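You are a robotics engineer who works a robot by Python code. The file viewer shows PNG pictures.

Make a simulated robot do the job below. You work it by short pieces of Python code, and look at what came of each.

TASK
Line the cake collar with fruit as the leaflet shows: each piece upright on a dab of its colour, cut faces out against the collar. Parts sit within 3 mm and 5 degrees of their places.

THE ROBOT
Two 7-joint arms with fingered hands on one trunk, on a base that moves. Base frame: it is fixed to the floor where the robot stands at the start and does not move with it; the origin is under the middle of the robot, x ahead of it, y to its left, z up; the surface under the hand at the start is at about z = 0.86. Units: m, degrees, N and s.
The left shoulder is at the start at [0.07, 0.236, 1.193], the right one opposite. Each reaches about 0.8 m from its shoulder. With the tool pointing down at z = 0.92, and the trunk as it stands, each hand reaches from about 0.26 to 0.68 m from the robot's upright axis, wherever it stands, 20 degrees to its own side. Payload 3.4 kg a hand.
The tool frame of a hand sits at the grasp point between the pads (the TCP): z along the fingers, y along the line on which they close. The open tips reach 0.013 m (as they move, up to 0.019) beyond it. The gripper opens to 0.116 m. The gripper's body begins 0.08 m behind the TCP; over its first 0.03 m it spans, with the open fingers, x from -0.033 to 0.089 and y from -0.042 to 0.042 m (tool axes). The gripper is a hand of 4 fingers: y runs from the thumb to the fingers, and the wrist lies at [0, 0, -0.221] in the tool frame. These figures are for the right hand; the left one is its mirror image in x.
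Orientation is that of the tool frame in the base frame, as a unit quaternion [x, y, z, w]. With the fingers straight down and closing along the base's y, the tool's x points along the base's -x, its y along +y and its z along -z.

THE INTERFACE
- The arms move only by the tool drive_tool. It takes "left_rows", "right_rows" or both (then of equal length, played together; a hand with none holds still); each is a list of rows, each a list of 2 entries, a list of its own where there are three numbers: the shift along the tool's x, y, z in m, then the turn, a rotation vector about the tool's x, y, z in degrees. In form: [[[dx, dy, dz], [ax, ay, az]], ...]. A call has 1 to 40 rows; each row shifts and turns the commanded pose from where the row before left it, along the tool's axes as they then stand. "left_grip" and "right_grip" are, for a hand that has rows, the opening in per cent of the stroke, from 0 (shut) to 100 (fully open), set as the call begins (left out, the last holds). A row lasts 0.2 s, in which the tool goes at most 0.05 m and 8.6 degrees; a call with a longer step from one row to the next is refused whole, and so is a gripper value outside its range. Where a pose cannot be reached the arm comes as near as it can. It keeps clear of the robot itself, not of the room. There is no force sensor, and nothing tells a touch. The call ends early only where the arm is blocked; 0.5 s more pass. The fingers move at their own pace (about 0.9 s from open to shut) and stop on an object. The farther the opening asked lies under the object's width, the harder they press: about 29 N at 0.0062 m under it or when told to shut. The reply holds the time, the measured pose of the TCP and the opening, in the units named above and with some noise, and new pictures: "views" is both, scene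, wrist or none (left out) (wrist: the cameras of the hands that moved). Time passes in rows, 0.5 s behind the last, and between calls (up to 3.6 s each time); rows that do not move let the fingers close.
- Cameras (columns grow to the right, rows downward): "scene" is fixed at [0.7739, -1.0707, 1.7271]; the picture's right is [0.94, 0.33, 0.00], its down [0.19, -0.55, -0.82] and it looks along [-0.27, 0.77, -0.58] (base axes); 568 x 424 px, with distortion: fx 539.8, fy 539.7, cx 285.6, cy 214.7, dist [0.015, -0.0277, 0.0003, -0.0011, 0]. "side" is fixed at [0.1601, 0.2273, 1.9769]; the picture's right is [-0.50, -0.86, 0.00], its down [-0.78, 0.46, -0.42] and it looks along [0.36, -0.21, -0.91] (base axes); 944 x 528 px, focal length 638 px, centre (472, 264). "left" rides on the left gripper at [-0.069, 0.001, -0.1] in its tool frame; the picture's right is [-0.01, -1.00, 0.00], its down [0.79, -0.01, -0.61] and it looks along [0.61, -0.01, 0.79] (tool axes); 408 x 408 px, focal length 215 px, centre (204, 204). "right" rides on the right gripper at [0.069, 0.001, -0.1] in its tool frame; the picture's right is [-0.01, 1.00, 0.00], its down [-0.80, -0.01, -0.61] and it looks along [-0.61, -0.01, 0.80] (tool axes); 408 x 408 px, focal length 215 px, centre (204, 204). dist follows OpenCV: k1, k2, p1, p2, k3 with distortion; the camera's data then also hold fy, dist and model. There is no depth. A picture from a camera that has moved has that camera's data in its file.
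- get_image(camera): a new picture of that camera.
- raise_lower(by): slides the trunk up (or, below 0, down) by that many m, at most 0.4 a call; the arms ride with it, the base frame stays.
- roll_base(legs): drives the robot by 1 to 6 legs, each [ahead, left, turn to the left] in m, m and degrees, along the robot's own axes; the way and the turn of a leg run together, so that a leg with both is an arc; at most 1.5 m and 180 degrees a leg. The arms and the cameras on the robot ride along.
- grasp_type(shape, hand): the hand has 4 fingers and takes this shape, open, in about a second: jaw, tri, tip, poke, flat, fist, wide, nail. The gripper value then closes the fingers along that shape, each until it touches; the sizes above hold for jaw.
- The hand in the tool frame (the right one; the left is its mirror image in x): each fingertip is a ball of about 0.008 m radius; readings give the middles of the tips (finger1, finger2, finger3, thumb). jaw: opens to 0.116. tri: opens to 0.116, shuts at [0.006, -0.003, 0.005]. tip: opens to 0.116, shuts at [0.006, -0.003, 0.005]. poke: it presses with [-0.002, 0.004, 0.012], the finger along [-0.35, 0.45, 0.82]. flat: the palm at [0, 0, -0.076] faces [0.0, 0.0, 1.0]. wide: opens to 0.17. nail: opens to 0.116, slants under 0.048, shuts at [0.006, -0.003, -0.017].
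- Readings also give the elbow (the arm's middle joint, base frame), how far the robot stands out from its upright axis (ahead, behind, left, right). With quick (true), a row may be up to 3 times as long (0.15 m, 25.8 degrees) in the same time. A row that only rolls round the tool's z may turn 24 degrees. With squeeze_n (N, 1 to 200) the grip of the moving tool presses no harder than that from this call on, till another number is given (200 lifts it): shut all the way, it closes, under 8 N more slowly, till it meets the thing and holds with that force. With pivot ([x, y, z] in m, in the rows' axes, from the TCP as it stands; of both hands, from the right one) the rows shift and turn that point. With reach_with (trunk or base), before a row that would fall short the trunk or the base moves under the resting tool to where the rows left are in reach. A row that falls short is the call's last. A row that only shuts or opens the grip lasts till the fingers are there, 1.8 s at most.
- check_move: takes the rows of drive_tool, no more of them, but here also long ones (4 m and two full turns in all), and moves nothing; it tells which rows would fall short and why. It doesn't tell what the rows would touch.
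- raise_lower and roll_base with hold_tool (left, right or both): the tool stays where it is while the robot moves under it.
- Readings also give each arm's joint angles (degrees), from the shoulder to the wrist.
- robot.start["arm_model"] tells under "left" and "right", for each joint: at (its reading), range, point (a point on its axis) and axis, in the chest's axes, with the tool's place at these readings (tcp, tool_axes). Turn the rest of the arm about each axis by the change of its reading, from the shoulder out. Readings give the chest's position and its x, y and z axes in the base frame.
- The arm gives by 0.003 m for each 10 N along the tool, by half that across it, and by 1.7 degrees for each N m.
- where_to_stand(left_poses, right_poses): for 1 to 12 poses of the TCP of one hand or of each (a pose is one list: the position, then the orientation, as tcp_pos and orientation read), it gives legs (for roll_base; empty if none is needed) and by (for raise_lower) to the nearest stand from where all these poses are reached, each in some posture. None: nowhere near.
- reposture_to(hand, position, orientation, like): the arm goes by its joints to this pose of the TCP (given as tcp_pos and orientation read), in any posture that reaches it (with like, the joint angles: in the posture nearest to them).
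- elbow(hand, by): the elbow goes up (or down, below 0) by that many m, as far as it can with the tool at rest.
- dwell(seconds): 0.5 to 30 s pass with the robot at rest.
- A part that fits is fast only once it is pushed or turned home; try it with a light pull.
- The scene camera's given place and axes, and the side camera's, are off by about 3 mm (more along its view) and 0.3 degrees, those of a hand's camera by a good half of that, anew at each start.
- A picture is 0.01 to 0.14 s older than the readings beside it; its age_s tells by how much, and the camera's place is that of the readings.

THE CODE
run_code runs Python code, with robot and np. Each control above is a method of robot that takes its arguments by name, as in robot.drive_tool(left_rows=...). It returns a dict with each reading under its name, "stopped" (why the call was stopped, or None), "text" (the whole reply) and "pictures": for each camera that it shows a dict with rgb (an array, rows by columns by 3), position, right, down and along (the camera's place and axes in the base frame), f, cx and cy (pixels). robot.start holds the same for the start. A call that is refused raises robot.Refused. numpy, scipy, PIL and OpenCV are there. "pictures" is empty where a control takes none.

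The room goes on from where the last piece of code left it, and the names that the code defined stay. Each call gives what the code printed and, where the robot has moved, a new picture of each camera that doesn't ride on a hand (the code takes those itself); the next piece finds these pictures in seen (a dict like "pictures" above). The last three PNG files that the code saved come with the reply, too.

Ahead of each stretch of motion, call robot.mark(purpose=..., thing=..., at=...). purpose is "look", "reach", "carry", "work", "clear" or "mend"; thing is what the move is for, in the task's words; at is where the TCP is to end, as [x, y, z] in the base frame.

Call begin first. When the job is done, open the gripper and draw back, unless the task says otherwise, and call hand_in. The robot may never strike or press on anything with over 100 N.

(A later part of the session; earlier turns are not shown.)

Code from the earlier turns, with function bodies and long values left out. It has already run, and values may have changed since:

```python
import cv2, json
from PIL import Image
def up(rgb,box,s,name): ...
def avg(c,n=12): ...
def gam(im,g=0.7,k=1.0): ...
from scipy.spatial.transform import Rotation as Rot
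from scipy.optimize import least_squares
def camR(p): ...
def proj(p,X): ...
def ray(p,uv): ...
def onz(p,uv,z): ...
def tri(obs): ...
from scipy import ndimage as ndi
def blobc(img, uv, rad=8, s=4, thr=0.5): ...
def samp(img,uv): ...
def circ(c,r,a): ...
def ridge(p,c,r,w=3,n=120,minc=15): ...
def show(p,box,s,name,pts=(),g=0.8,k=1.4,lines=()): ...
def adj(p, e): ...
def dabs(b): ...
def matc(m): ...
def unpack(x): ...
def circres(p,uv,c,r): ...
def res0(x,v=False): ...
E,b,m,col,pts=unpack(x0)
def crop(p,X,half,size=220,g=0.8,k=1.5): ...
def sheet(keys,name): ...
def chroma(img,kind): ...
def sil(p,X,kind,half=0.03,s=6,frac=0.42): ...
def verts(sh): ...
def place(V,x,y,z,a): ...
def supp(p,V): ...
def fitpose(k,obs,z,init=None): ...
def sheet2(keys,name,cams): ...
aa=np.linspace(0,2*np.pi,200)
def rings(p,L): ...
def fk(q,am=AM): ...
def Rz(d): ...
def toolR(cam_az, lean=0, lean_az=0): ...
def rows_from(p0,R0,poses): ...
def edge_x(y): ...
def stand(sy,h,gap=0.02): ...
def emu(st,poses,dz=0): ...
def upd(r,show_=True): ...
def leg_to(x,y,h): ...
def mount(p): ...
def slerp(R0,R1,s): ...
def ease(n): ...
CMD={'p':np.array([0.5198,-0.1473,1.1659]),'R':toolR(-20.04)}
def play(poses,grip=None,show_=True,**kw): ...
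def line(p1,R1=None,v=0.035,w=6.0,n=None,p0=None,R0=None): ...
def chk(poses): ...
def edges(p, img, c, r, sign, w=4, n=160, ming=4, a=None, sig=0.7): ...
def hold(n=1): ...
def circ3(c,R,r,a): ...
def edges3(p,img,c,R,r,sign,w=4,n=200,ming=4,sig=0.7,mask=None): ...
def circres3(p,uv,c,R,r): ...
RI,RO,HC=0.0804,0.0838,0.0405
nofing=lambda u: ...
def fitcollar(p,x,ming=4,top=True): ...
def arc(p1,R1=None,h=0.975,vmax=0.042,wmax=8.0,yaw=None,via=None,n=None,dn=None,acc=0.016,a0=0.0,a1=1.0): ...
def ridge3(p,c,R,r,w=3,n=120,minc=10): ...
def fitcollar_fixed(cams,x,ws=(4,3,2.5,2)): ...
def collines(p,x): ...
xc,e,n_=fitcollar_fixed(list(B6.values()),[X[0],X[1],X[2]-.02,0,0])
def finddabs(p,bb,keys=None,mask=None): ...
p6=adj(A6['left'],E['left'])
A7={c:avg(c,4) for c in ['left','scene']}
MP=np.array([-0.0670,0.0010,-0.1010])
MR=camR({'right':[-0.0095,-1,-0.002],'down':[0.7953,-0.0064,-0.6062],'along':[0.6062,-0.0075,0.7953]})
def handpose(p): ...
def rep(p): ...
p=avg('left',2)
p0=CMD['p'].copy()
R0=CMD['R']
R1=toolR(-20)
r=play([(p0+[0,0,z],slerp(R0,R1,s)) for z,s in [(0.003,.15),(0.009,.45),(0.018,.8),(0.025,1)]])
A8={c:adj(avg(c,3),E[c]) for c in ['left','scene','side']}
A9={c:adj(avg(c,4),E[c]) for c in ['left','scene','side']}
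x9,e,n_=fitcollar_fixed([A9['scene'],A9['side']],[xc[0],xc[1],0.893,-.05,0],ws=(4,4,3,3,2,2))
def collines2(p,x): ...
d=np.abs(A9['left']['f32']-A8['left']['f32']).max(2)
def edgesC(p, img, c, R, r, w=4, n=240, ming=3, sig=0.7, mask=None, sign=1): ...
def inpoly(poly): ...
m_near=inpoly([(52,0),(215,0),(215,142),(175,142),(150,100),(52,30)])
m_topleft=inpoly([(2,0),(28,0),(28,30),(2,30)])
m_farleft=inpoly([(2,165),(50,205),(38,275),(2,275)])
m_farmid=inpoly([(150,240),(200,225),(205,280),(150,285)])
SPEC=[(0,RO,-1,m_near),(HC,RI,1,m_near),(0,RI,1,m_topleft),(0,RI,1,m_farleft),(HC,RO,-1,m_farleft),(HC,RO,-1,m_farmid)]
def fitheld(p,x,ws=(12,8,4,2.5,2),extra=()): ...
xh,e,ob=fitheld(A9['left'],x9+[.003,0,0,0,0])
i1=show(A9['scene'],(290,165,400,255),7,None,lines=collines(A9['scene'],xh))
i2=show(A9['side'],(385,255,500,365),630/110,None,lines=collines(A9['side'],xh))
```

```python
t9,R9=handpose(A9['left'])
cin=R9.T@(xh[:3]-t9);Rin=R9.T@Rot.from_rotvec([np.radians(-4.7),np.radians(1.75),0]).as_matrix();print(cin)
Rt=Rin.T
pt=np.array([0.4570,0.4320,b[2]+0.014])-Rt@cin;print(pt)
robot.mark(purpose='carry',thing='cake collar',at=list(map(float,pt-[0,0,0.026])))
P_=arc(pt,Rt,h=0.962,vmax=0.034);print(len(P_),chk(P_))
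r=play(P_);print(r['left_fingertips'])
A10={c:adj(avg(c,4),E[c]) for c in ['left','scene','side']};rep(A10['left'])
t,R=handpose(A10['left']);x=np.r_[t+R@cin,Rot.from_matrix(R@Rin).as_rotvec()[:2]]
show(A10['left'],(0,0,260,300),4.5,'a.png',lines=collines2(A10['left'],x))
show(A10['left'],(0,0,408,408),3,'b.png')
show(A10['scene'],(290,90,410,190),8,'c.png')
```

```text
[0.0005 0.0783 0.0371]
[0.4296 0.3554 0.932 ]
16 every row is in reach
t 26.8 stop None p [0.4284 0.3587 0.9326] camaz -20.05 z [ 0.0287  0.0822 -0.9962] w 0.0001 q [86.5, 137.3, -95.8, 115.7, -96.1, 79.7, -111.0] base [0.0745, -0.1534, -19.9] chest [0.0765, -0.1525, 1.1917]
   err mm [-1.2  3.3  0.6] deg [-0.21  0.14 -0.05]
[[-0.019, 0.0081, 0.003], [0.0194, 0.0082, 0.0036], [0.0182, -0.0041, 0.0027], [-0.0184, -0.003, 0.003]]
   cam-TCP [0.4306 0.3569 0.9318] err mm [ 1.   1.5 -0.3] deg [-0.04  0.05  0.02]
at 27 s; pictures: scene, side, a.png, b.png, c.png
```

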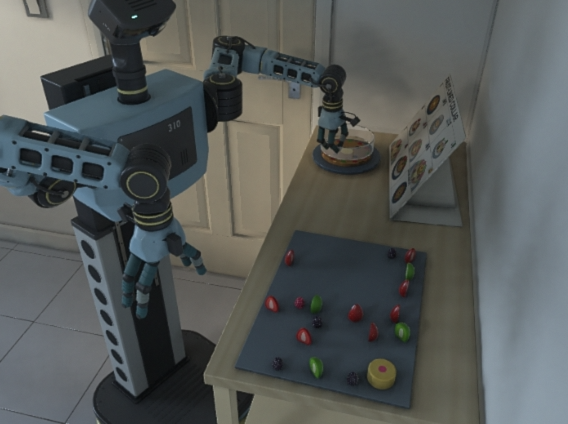

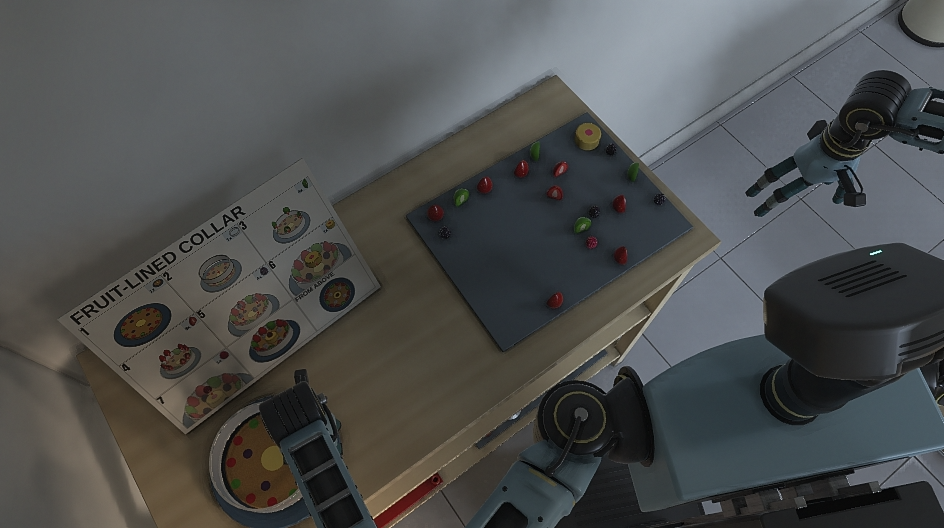

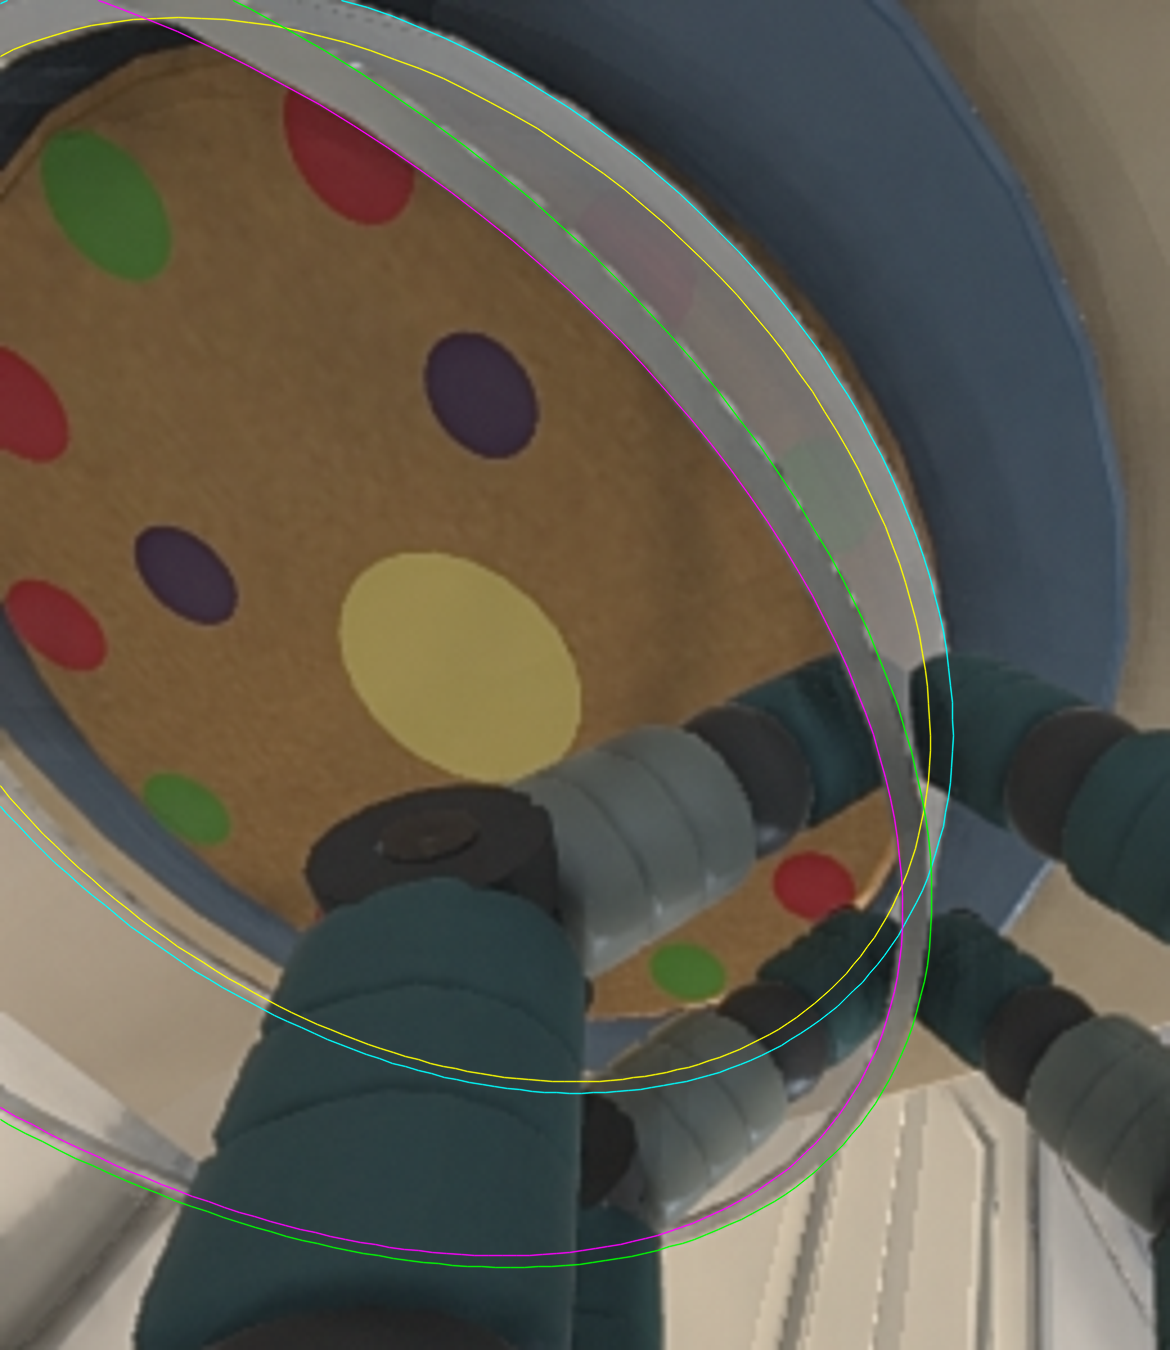

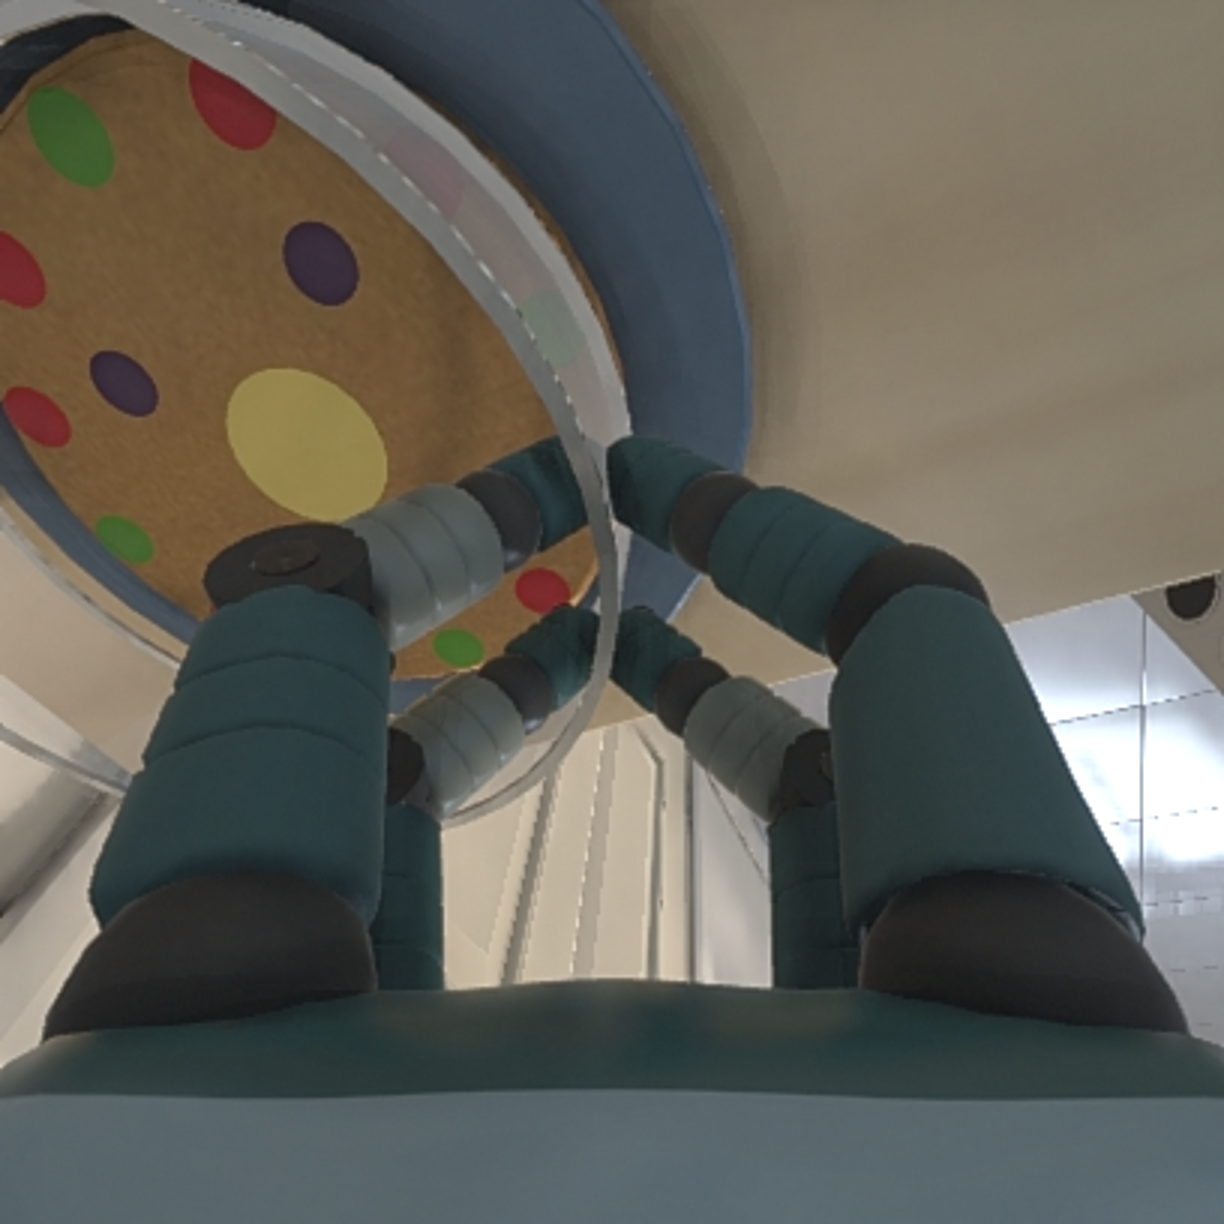

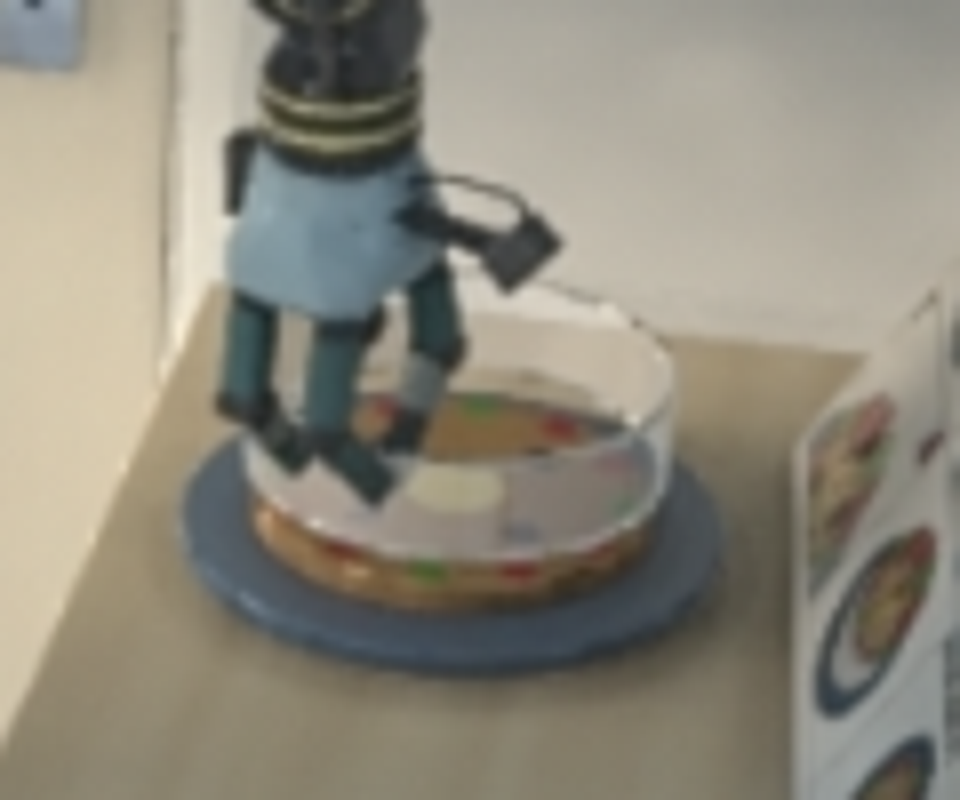

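```python
RDAB,RCEN=0.0075,0.020
def cls(c):
    # 0 other, 1 sponge, 2 red, 3 green, 4 purple, 5 yellow
    c=np.maximum(c,1);R,G,B=c[...,0],c[...,1],c[...,2];g=G/R;bb=B/R;o=np.zeros(R.shape,int)
    o[(g>.62)&(g<.85)&(bb>.30)&(bb<.66)&(bb<g-.14)]=1
    o[(g<.5)&(bb<.6)]=2
    o[(g>1.3)&(bb<1.0)]=3
    o[(bb>.98)&(g<.9)&(g>.55)]=4
    o[(g>.85)&(g<.98)&(bb<.66)]=5
    return o
def dabedges(p,bb,w=3.0,n=40,skip=()):
    D=dabs(bb);out=[];img=ndi.gaussian_filter(p['f32'],(.6,.6,0));Hh,Ww=img.shape[:2]
    for k,X in D.items():
        if k in skip: continue
        r=RCEN if k=='c' else RDAB;want=5 if k=='c' else 4 if k[0]=='b' else 3 if int(k[1:])%3==0 else 2
        if (X-p['position'])@p['along']<0.03: continue
        a=np.linspace(0,2*np.pi,n*(2 if k=='c' else 1),endpoint=False)
        u=proj(p,circ(X,r,a));t=proj(p,circ(X,r,a+1e-3))-u;t/=np.linalg.norm(t,axis=1,keepdims=True);nn=np.c_[-t[:,1],t[:,0]]
        nn*=np.sign((nn*(u-proj(p,X))).sum(1))[:,None]
        s=np.arange(-w-2,w+2.01,.1)
        xx=u[:,0,None]+nn[:,0,None]*s;yy=u[:,1,None]+nn[:,1,None]*s
        pr=np.stack([ndi.map_coordinates(img[...,j],[yy-.5,xx-.5],order=1,mode='nearest') for j in range(3)],-1)
        cl=cls(pr);pts_=[]
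        for i in range(len(a)):
            if xx[i].min()<1 or yy[i].min()<1 or xx[i].max()>Ww-1 or yy[i].max()>Hh-1: continue
            j=np.nonzero(cl[i]==want)[0]
            if len(j)<8: continue
            j=j.max()
            if j<16 or j>len(s)-20: continue
            j0,j1=max(0,j-18),min(len(s)-1,j+22)
            if cl[i,j0]!=want or cl[i,j1]!=1: continue
            dv=pr[i,j1]-pr[i,j0];f_=((pr[i,j0:j1+1]-pr[i,j0])@dv)/(dv@dv)
            if np.abs(pr[i,j0:j1+1]-pr[i,j0]-f_[:,None]*dv).max()>0.3*np.linalg.norm(dv)+2: continue
            q=np.nonzero(f_>.5)[0][0];sv=s[j0+q-1]+.1*(.5-f_[q-1])/(f_[q]-f_[q-1])
            pts_.append(u[i]+nn[i]*sv)
        if len(pts_)>=5: out.append((k,np.array(pts_)))
    return out
def dabres(p,bb,ob,rd=None,rc=None):
    D=dabs(bb);return np.concatenate([circres(p,uv,D[k],(rc or RCEN) if k=='c' else (rd or RDAB)) for k,uv in ob])
def locate(p,bb,ws=(6,3,2),skip=(),srot=0.15,spos=0.003):
    e=np.zeros(6);sg=np.r_[[spos]*3,np.radians([srot]*3)]
    for w in ws:
        ob=dabedges(adj(p,e),bb,w,skip=skip)
        s=least_squares(lambda e:np.r_[dabres(adj(p,e),bb,ob)/0.6,e/sg],e,loss='soft_l1',x_scale=sg);e=s.x
    q=adj(p,e)
    return q,dict(shift=(q['position']-p['position'])*1000,rot=np.degrees(e[3:]),rms=np.sqrt(np.mean(s.fun[:-6]**2))*.6,n={k:len(u) for k,u in ob}),ob
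q6,inf,ob6=locate(p6,b);print(inf)
def f(x):
    bb=np.r_[b[:4],x[6],x[7],x[8]];return np.r_[dabres(adj(p6,x[:6]),bb,ob6,x[9],x[10]),(x[6]+2*x[7]-3*0.06875)*1e4]
s=least_squares(f,np.r_[np.zeros(6),b[4:7],RDAB,RCEN],x_scale=.001);print(s.x[:3]*1000,np.degrees(s.x[3:6]),s.x[6:]*1000,np.sqrt(np.mean(s.fun**2)))
b[4:7]=s.x[6:9];RDAB,RCEN=s.x[9:11]
q6,inf,ob6=locate(p6,b);print(inf)
show(q6,(70,0,340,250),5,'a.png',pts=[np.concatenate([u for k,u in ob6])],lines=[proj(q6,circ((b[0],b[1],z),r,aa)) for r,z in [(0.078,b[2]),(0.080,b[2]-.002),(0.080,b[2]-.012),(.11,b[2]-.012)]])
q10,inf,ob=locate(A10['left'],b);print(inf)
t,R=handpose(q10);x=np.r_[t+R@cin,Rot.from_matrix(R@Rin).as_rotvec()[:2]]
xh,e,obc=fitheld(q10,x,ws=(4,4,2.5,2));print(xh[:3]-b[:3],np.degrees(xh[3:]),e)
show(q10,(0,0,260,300),4.5,'b.png',lines=collines2(q10,xh),pts=[o[2] for o in obc if len(o[2])]+[np.concatenate([u for k,u in ob])])
i1=show(A10['scene'],(295,105,405,195),7,None,lines=collines(A10['scene'],xh));i2=show(A10['side'],(195,385,338,528),630/143,None,lines=collines(A10['side'],xh))
Image.fromarray(np.hstack([i1,i2[:630]])).save('c.png')
```

```text
{'shift': array([-0.5716, -1.291 , -0.4366]), 'rot': array([-0.031 , -0.131 ,  0.0222]), 'rms': np.float64(0.44394516479732665), 'n': {'c': 80, 'o0': 40, 'o1': 40, 'o2': 40, 'o3': 40, 'o4': 39, 'o5': 35, 'o6': 31, 'o7': 31, 'o8': 30, 'o9': 30, 'o10': 32, 'o11': 36, 'b0': 11, 'b3': 26}}
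[1.5024 0.5863 0.6048] [ 0.2522 -0.158   0.0089] [68.7486 68.7507 43.7565  7.7718 19.8026] 0.2108151172703782
{'shift': array([-1.1318, -1.1086, -0.1552]), 'rot': array([ 0.2031, -0.1341,  0.0229]), 'rms': np.float64(0.20495855414478462), 'n': {'c': 80, 'o0': 40, 'o1': 40, 'o2': 40, 'o3': 40, 'o4': 39, 'o5': 35, 'o6': 31, 'o7': 31, 'o8': 30, 'o9': 30, 'o10': 32, 'o11': 36, 'b0': 8, 'b3': 20}}
{'shift': array([-2.9374, -0.0521,  0.1396]), 'rot': array([ 0.1145, -0.0823,  0.0412]), 'rms': np.float64(0.17902031202456856), 'n': {'c': 65, 'o2': 22, 'o3': 40, 'o4': 20, 'o5': 28, 'o6': 27, 'o9': 26, 'o10': 32}}
[-0.0013  0.0015  0.0134] [-0.8582  0.6328] 0.42773531319687963
at 27 s; pictures: a.png, b.png, c.png
```

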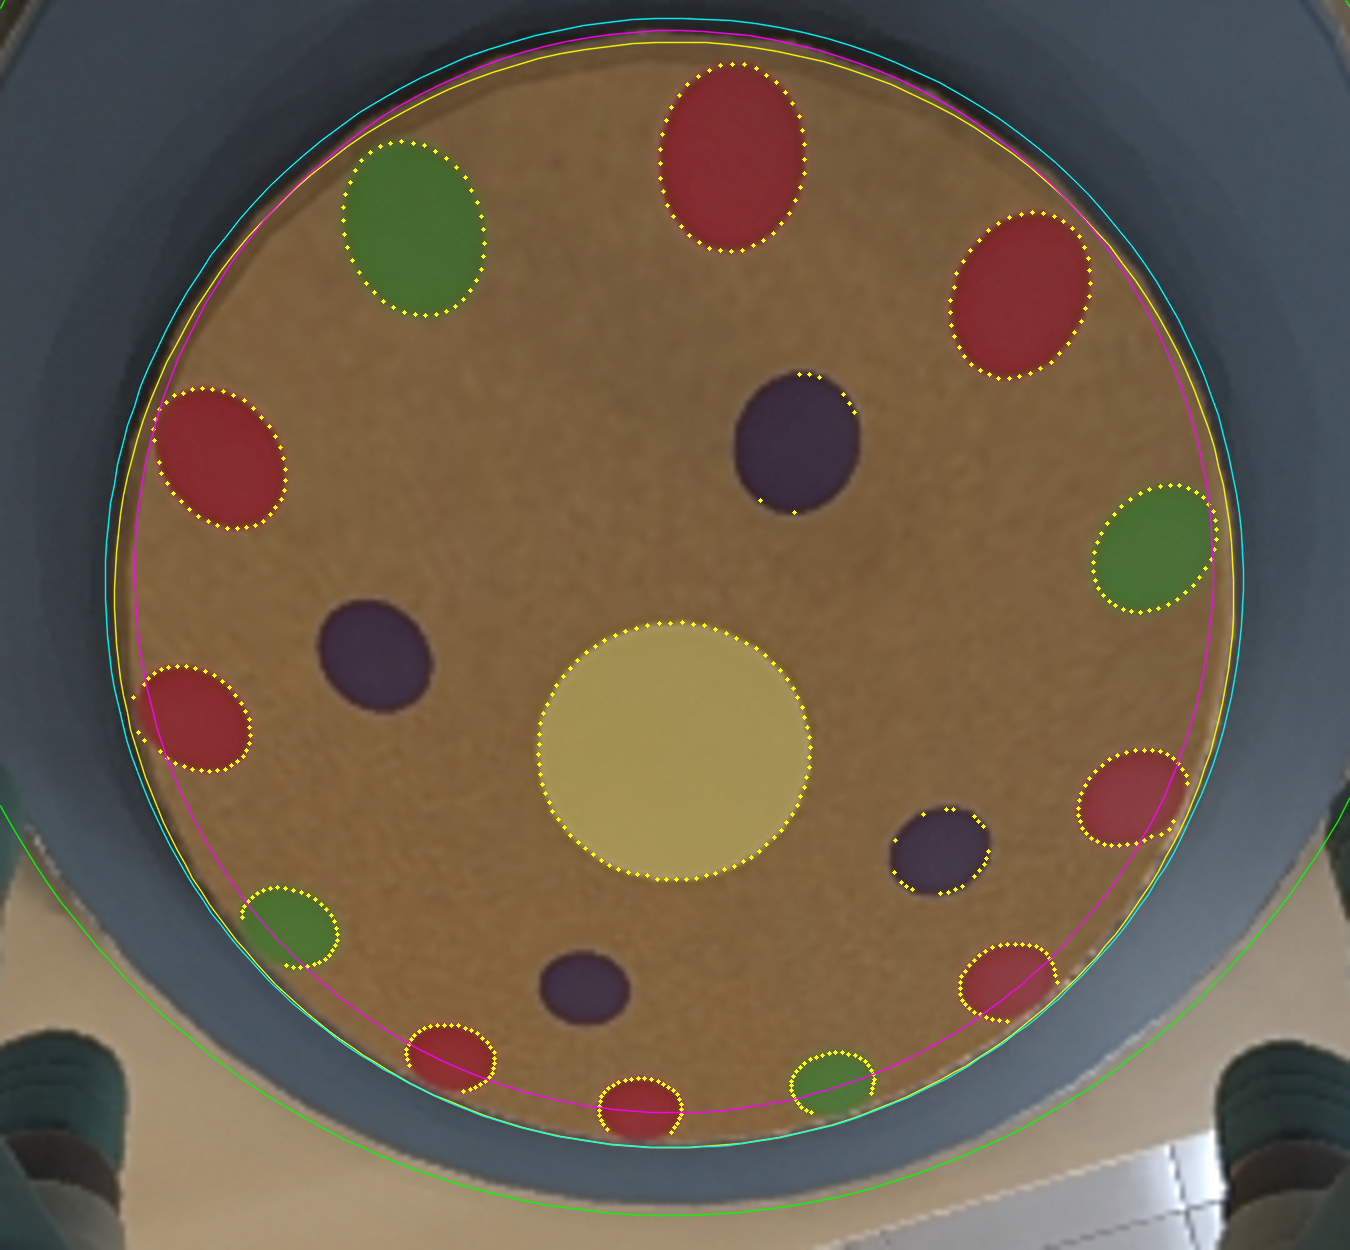

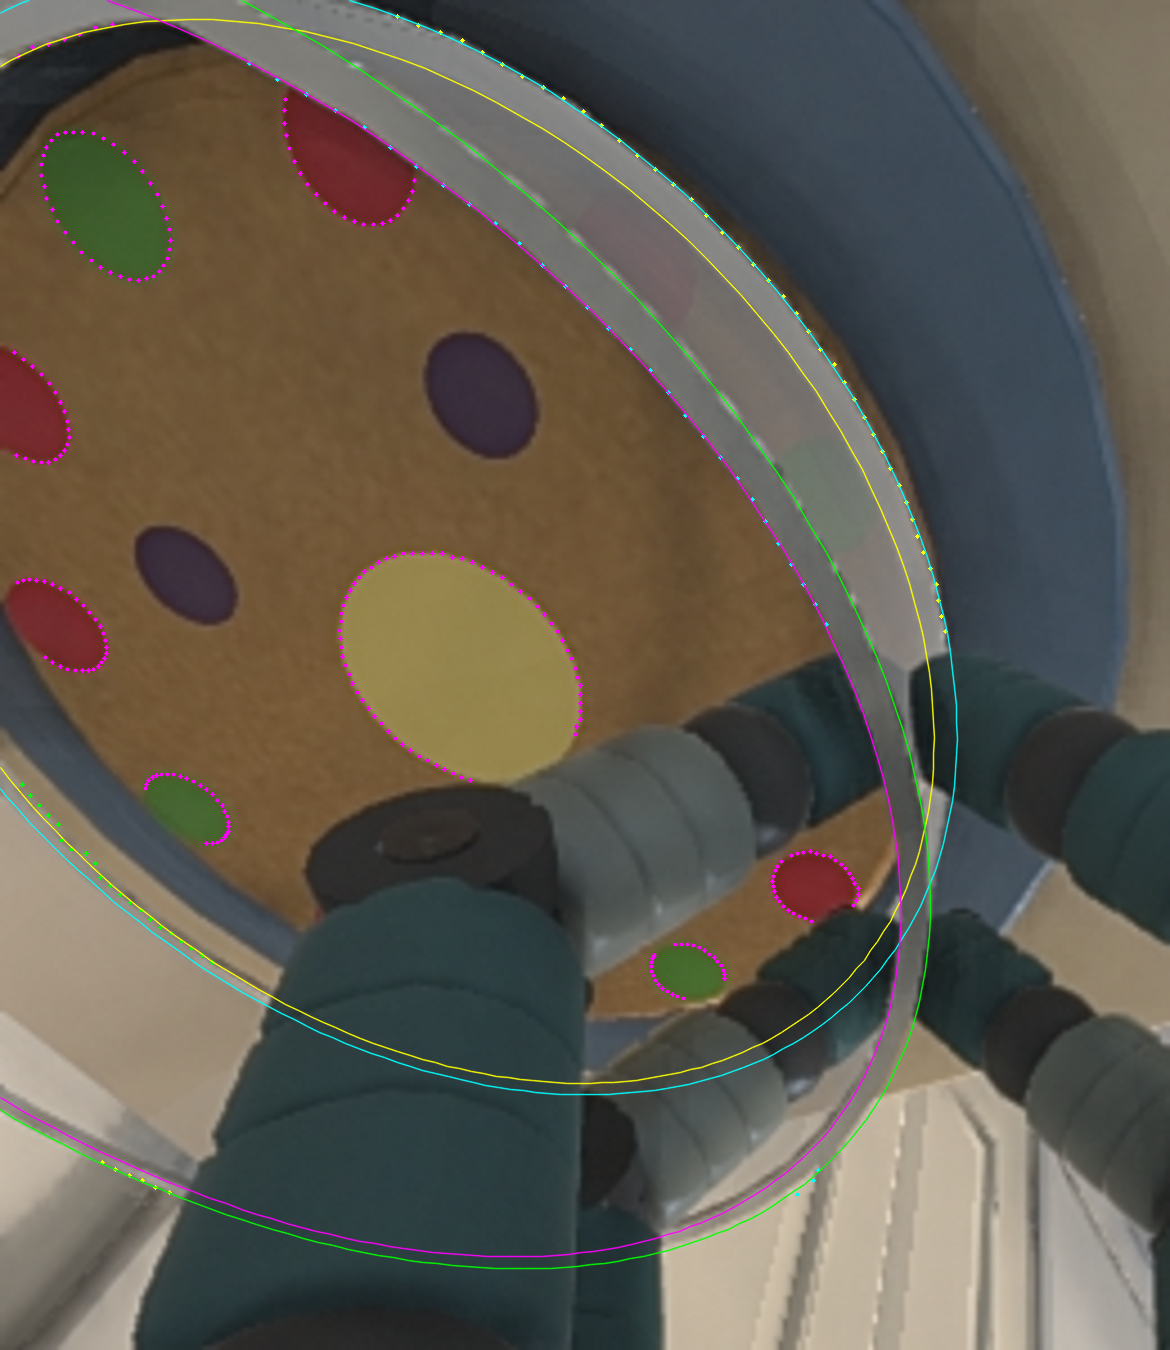

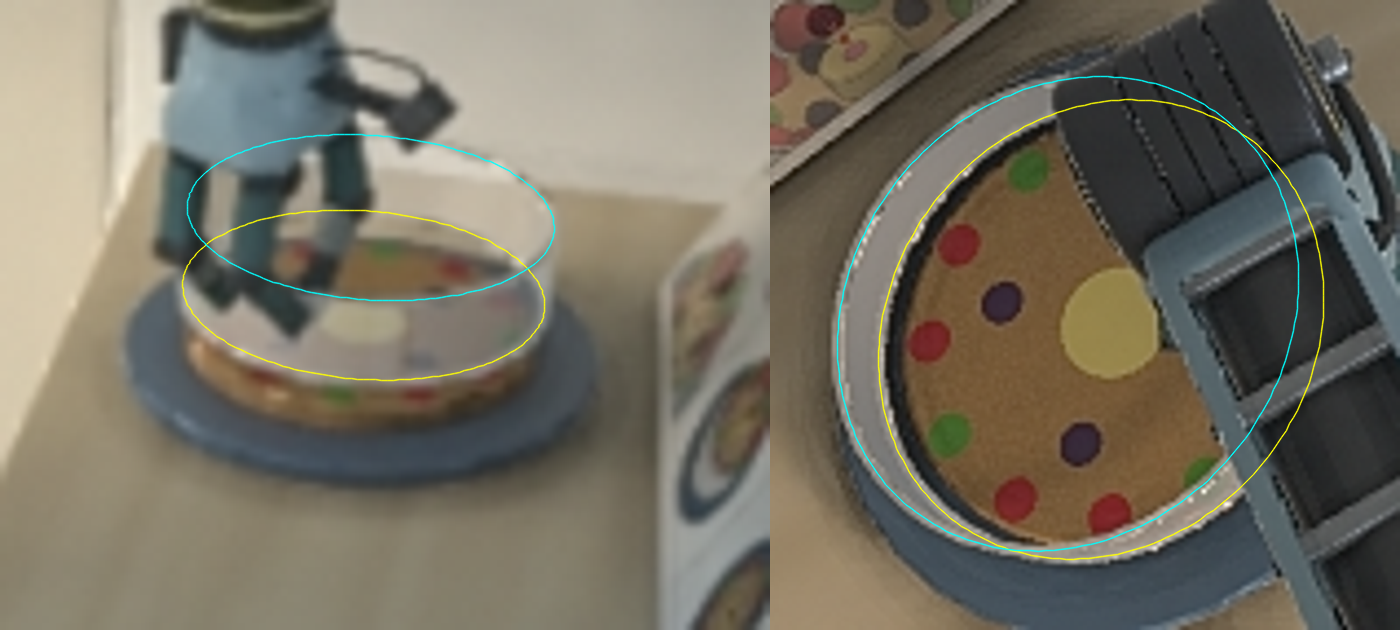

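```python
dR=Rot.from_rotvec(np.radians([1.15,-0.65,0])).as_matrix()
cc=xh[:3].copy();tcp_true=handpose(q10)[0]
def collar_pose(dz):
    tgt=np.array([b[0],b[1],b[2]+dz]);new=tgt+dR@(tcp_true-cc)
    return CMD0[0]+(new-tcp_true),dR@CMD0[1]
CMD0=(CMD['p'].copy(),CMD['R'].copy())
r=play([collar_pose(z) for z in (0.011,0.007,0.003,0.0,-0.0025,-0.0045)]);print(r['left_fingertips'])
A11={c:adj(avg(c,4),E[c]) for c in ['left','scene','side']};rep(A11['left'])
q11,inf,ob=locate(A11['left'],b);print(inf)
xh2,e,obc=fitheld(q11,np.r_[b[0],b[1],b[2]-.0045,0,0],ws=(4,4,2.5,2));print(xh2[:3]-b[:3],np.degrees(xh2[3:]),e)
show(q11,(0,0,260,300),4.5,'a.png',lines=collines2(q11,xh2))
i1=show(A11['scene'],(295,105,405,195),7,None);i2=show(A11['side'],(195,385,338,528),630/143,None)
Image.fromarray(np.hstack([i1,i2[:630]])).save('b.png')
```

```text
t 29.1 stop None p [0.4305 0.3538 0.9131] camaz -20.08 z [ 0.0388  0.1047 -0.9937] w 0.0001 q [85.9, 136.8, -99.5, 116.9, -99.2, 75.6, -108.4] base [0.0745, -0.1534, -19.9] chest [0.0764, -0.152, 1.1917]
   err mm [-0.1  0.5  0.8] deg [-0.06  0.22 -0.07]
[[-0.019, 0.0081, 0.003], [0.0194, 0.0082, 0.0036], [0.0182, -0.0041, 0.0027], [-0.0184, -0.003, 0.003]]
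   cam-TCP [0.431  0.3543 0.9118] err mm [ 0.4  1.  -0.5] deg [ 0.01  0.09 -0.  ]
{'shift': array([-2.3126, -1.0264, -0.2201]), 'rot': array([ 0.0738, -0.0682, -0.0406]), 'rms': np.float64(0.21195166094133933), 'n': {'c': 54, 'o0': 19, 'o1': 21, 'o2': 40, 'o3': 15, 'o6': 27, 'o7': 10, 'o9': 13, 'o10': 16, 'o11': 10, 'b0': 12}}
[ 0.0004 -0.0008 -0.0042] [ 1.3364 -0.4693] 0.5059676285211968
at 29 s; pictures: scene, side, a.png, b.png
```

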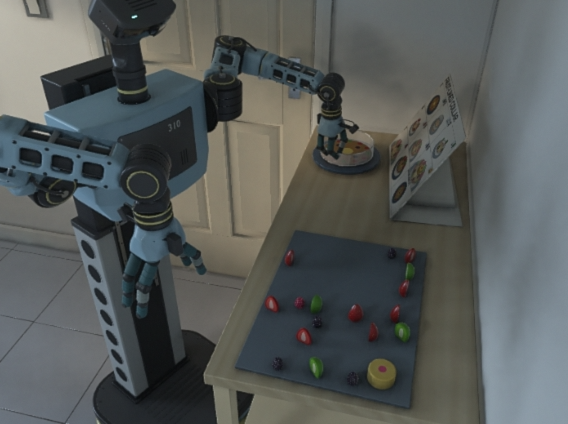

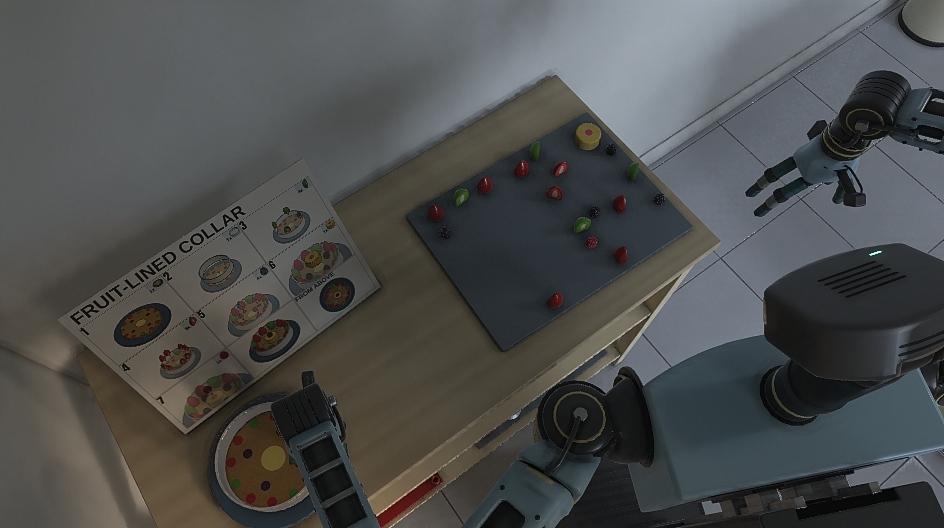

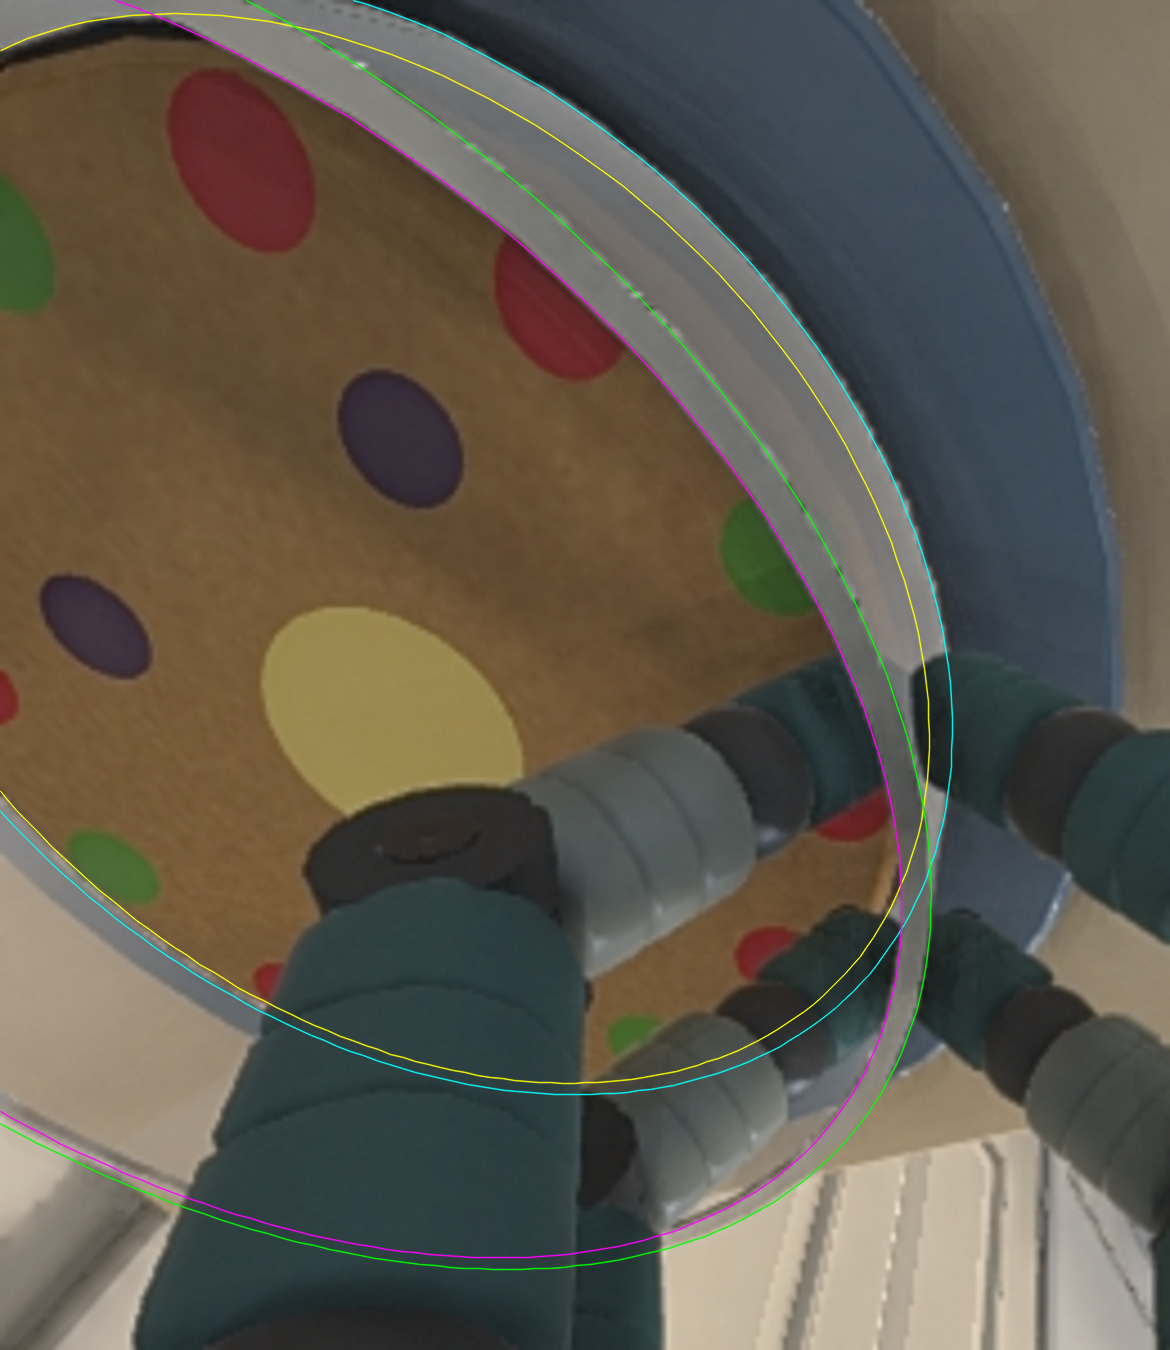

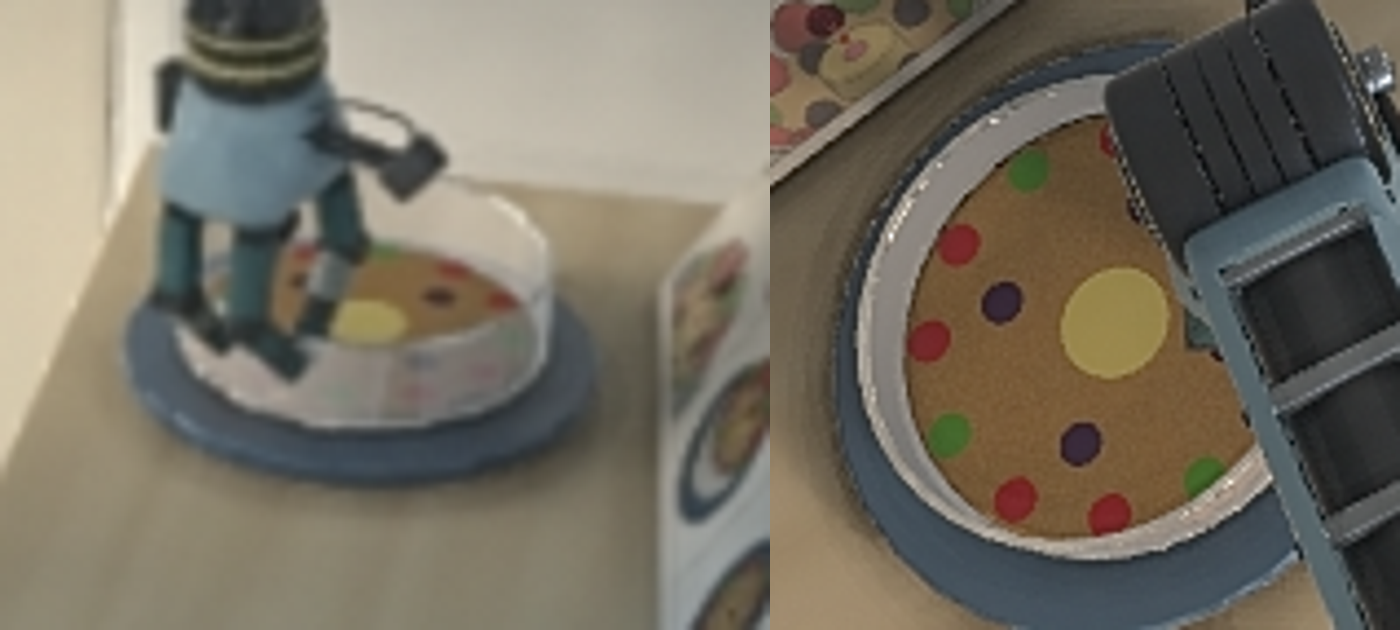

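```python
p0=CMD['p'].copy()
r=play([(p0+[0,0.0003,-z],CMD['R']) for z in (0.002,0.005,0.0075,0.0088)]);print(r['left_fingertips'])
A12={c:adj(avg(c,4),E[c]) for c in ['left','scene','side']};rep(A12['left'])
q12,inf,ob=locate(A12['left'],b);print(inf)
print('true tcp',handpose(q11)[0],handpose(q12)[0])
i1=show(A11['left'],(0,0,260,300),2.7,None);i2=show(q12,(0,0,260,300),2.7,None)
Image.fromarray(np.hstack([i1,i2])).save('a.png')
xx=np.r_[b[0],b[1],b[2]-.012,0,0]
i1=show(A12['scene'],(295,105,405,195),7,None,lines=collines(A12['scene'],xx));i2=show(A12['side'],(195,385,338,528),630/143,None,lines=collines(A12['side'],xx))
Image.fromarray(np.hstack([i1,i2[:630]])).save('b.png')
show(q12,(0,0,260,300),4.5,'c.png',lines=collines2(q12,xx))
```

```text
t 30.1 stop None p [0.4294 0.3529 0.9072] camaz -19.85 z [ 0.0393  0.1087 -0.9933] w 0.0001 q [85.8, 136.3, -100.5, 116.7, -99.8, 74.5, -107.9] base [0.0745, -0.1534, -19.9] chest [0.0753, -0.1521, 1.1913]
   err mm [-1.2 -0.7  3.7] deg [0.16 0.16 0.16]
[[-0.019, 0.0081, 0.003], [0.0194, 0.0082, 0.0036], [0.0182, -0.0041, 0.0027], [-0.0184, -0.003, 0.003]]
   cam-TCP [0.4301 0.3523 0.907 ] err mm [-0.5 -1.3  3.5] deg [0.27 0.06 0.19]
{'shift': array([-1.0411,  0.3543, -0.2835]), 'rot': array([ 0.0628, -0.0607,  0.0676]), 'rms': np.float64(0.2175898902827682), 'n': {'c': 53, 'o0': 23, 'o1': 25, 'o2': 40, 'o6': 27, 'o7': 12, 'o9': 8, 'o10': 13, 'o11': 18, 'b0': 6}}
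true tcp [0.4289 0.3534 0.9115] [0.4292 0.3527 0.9067]
at 30 s; pictures: scene, side, a.png, b.png, c.png
```

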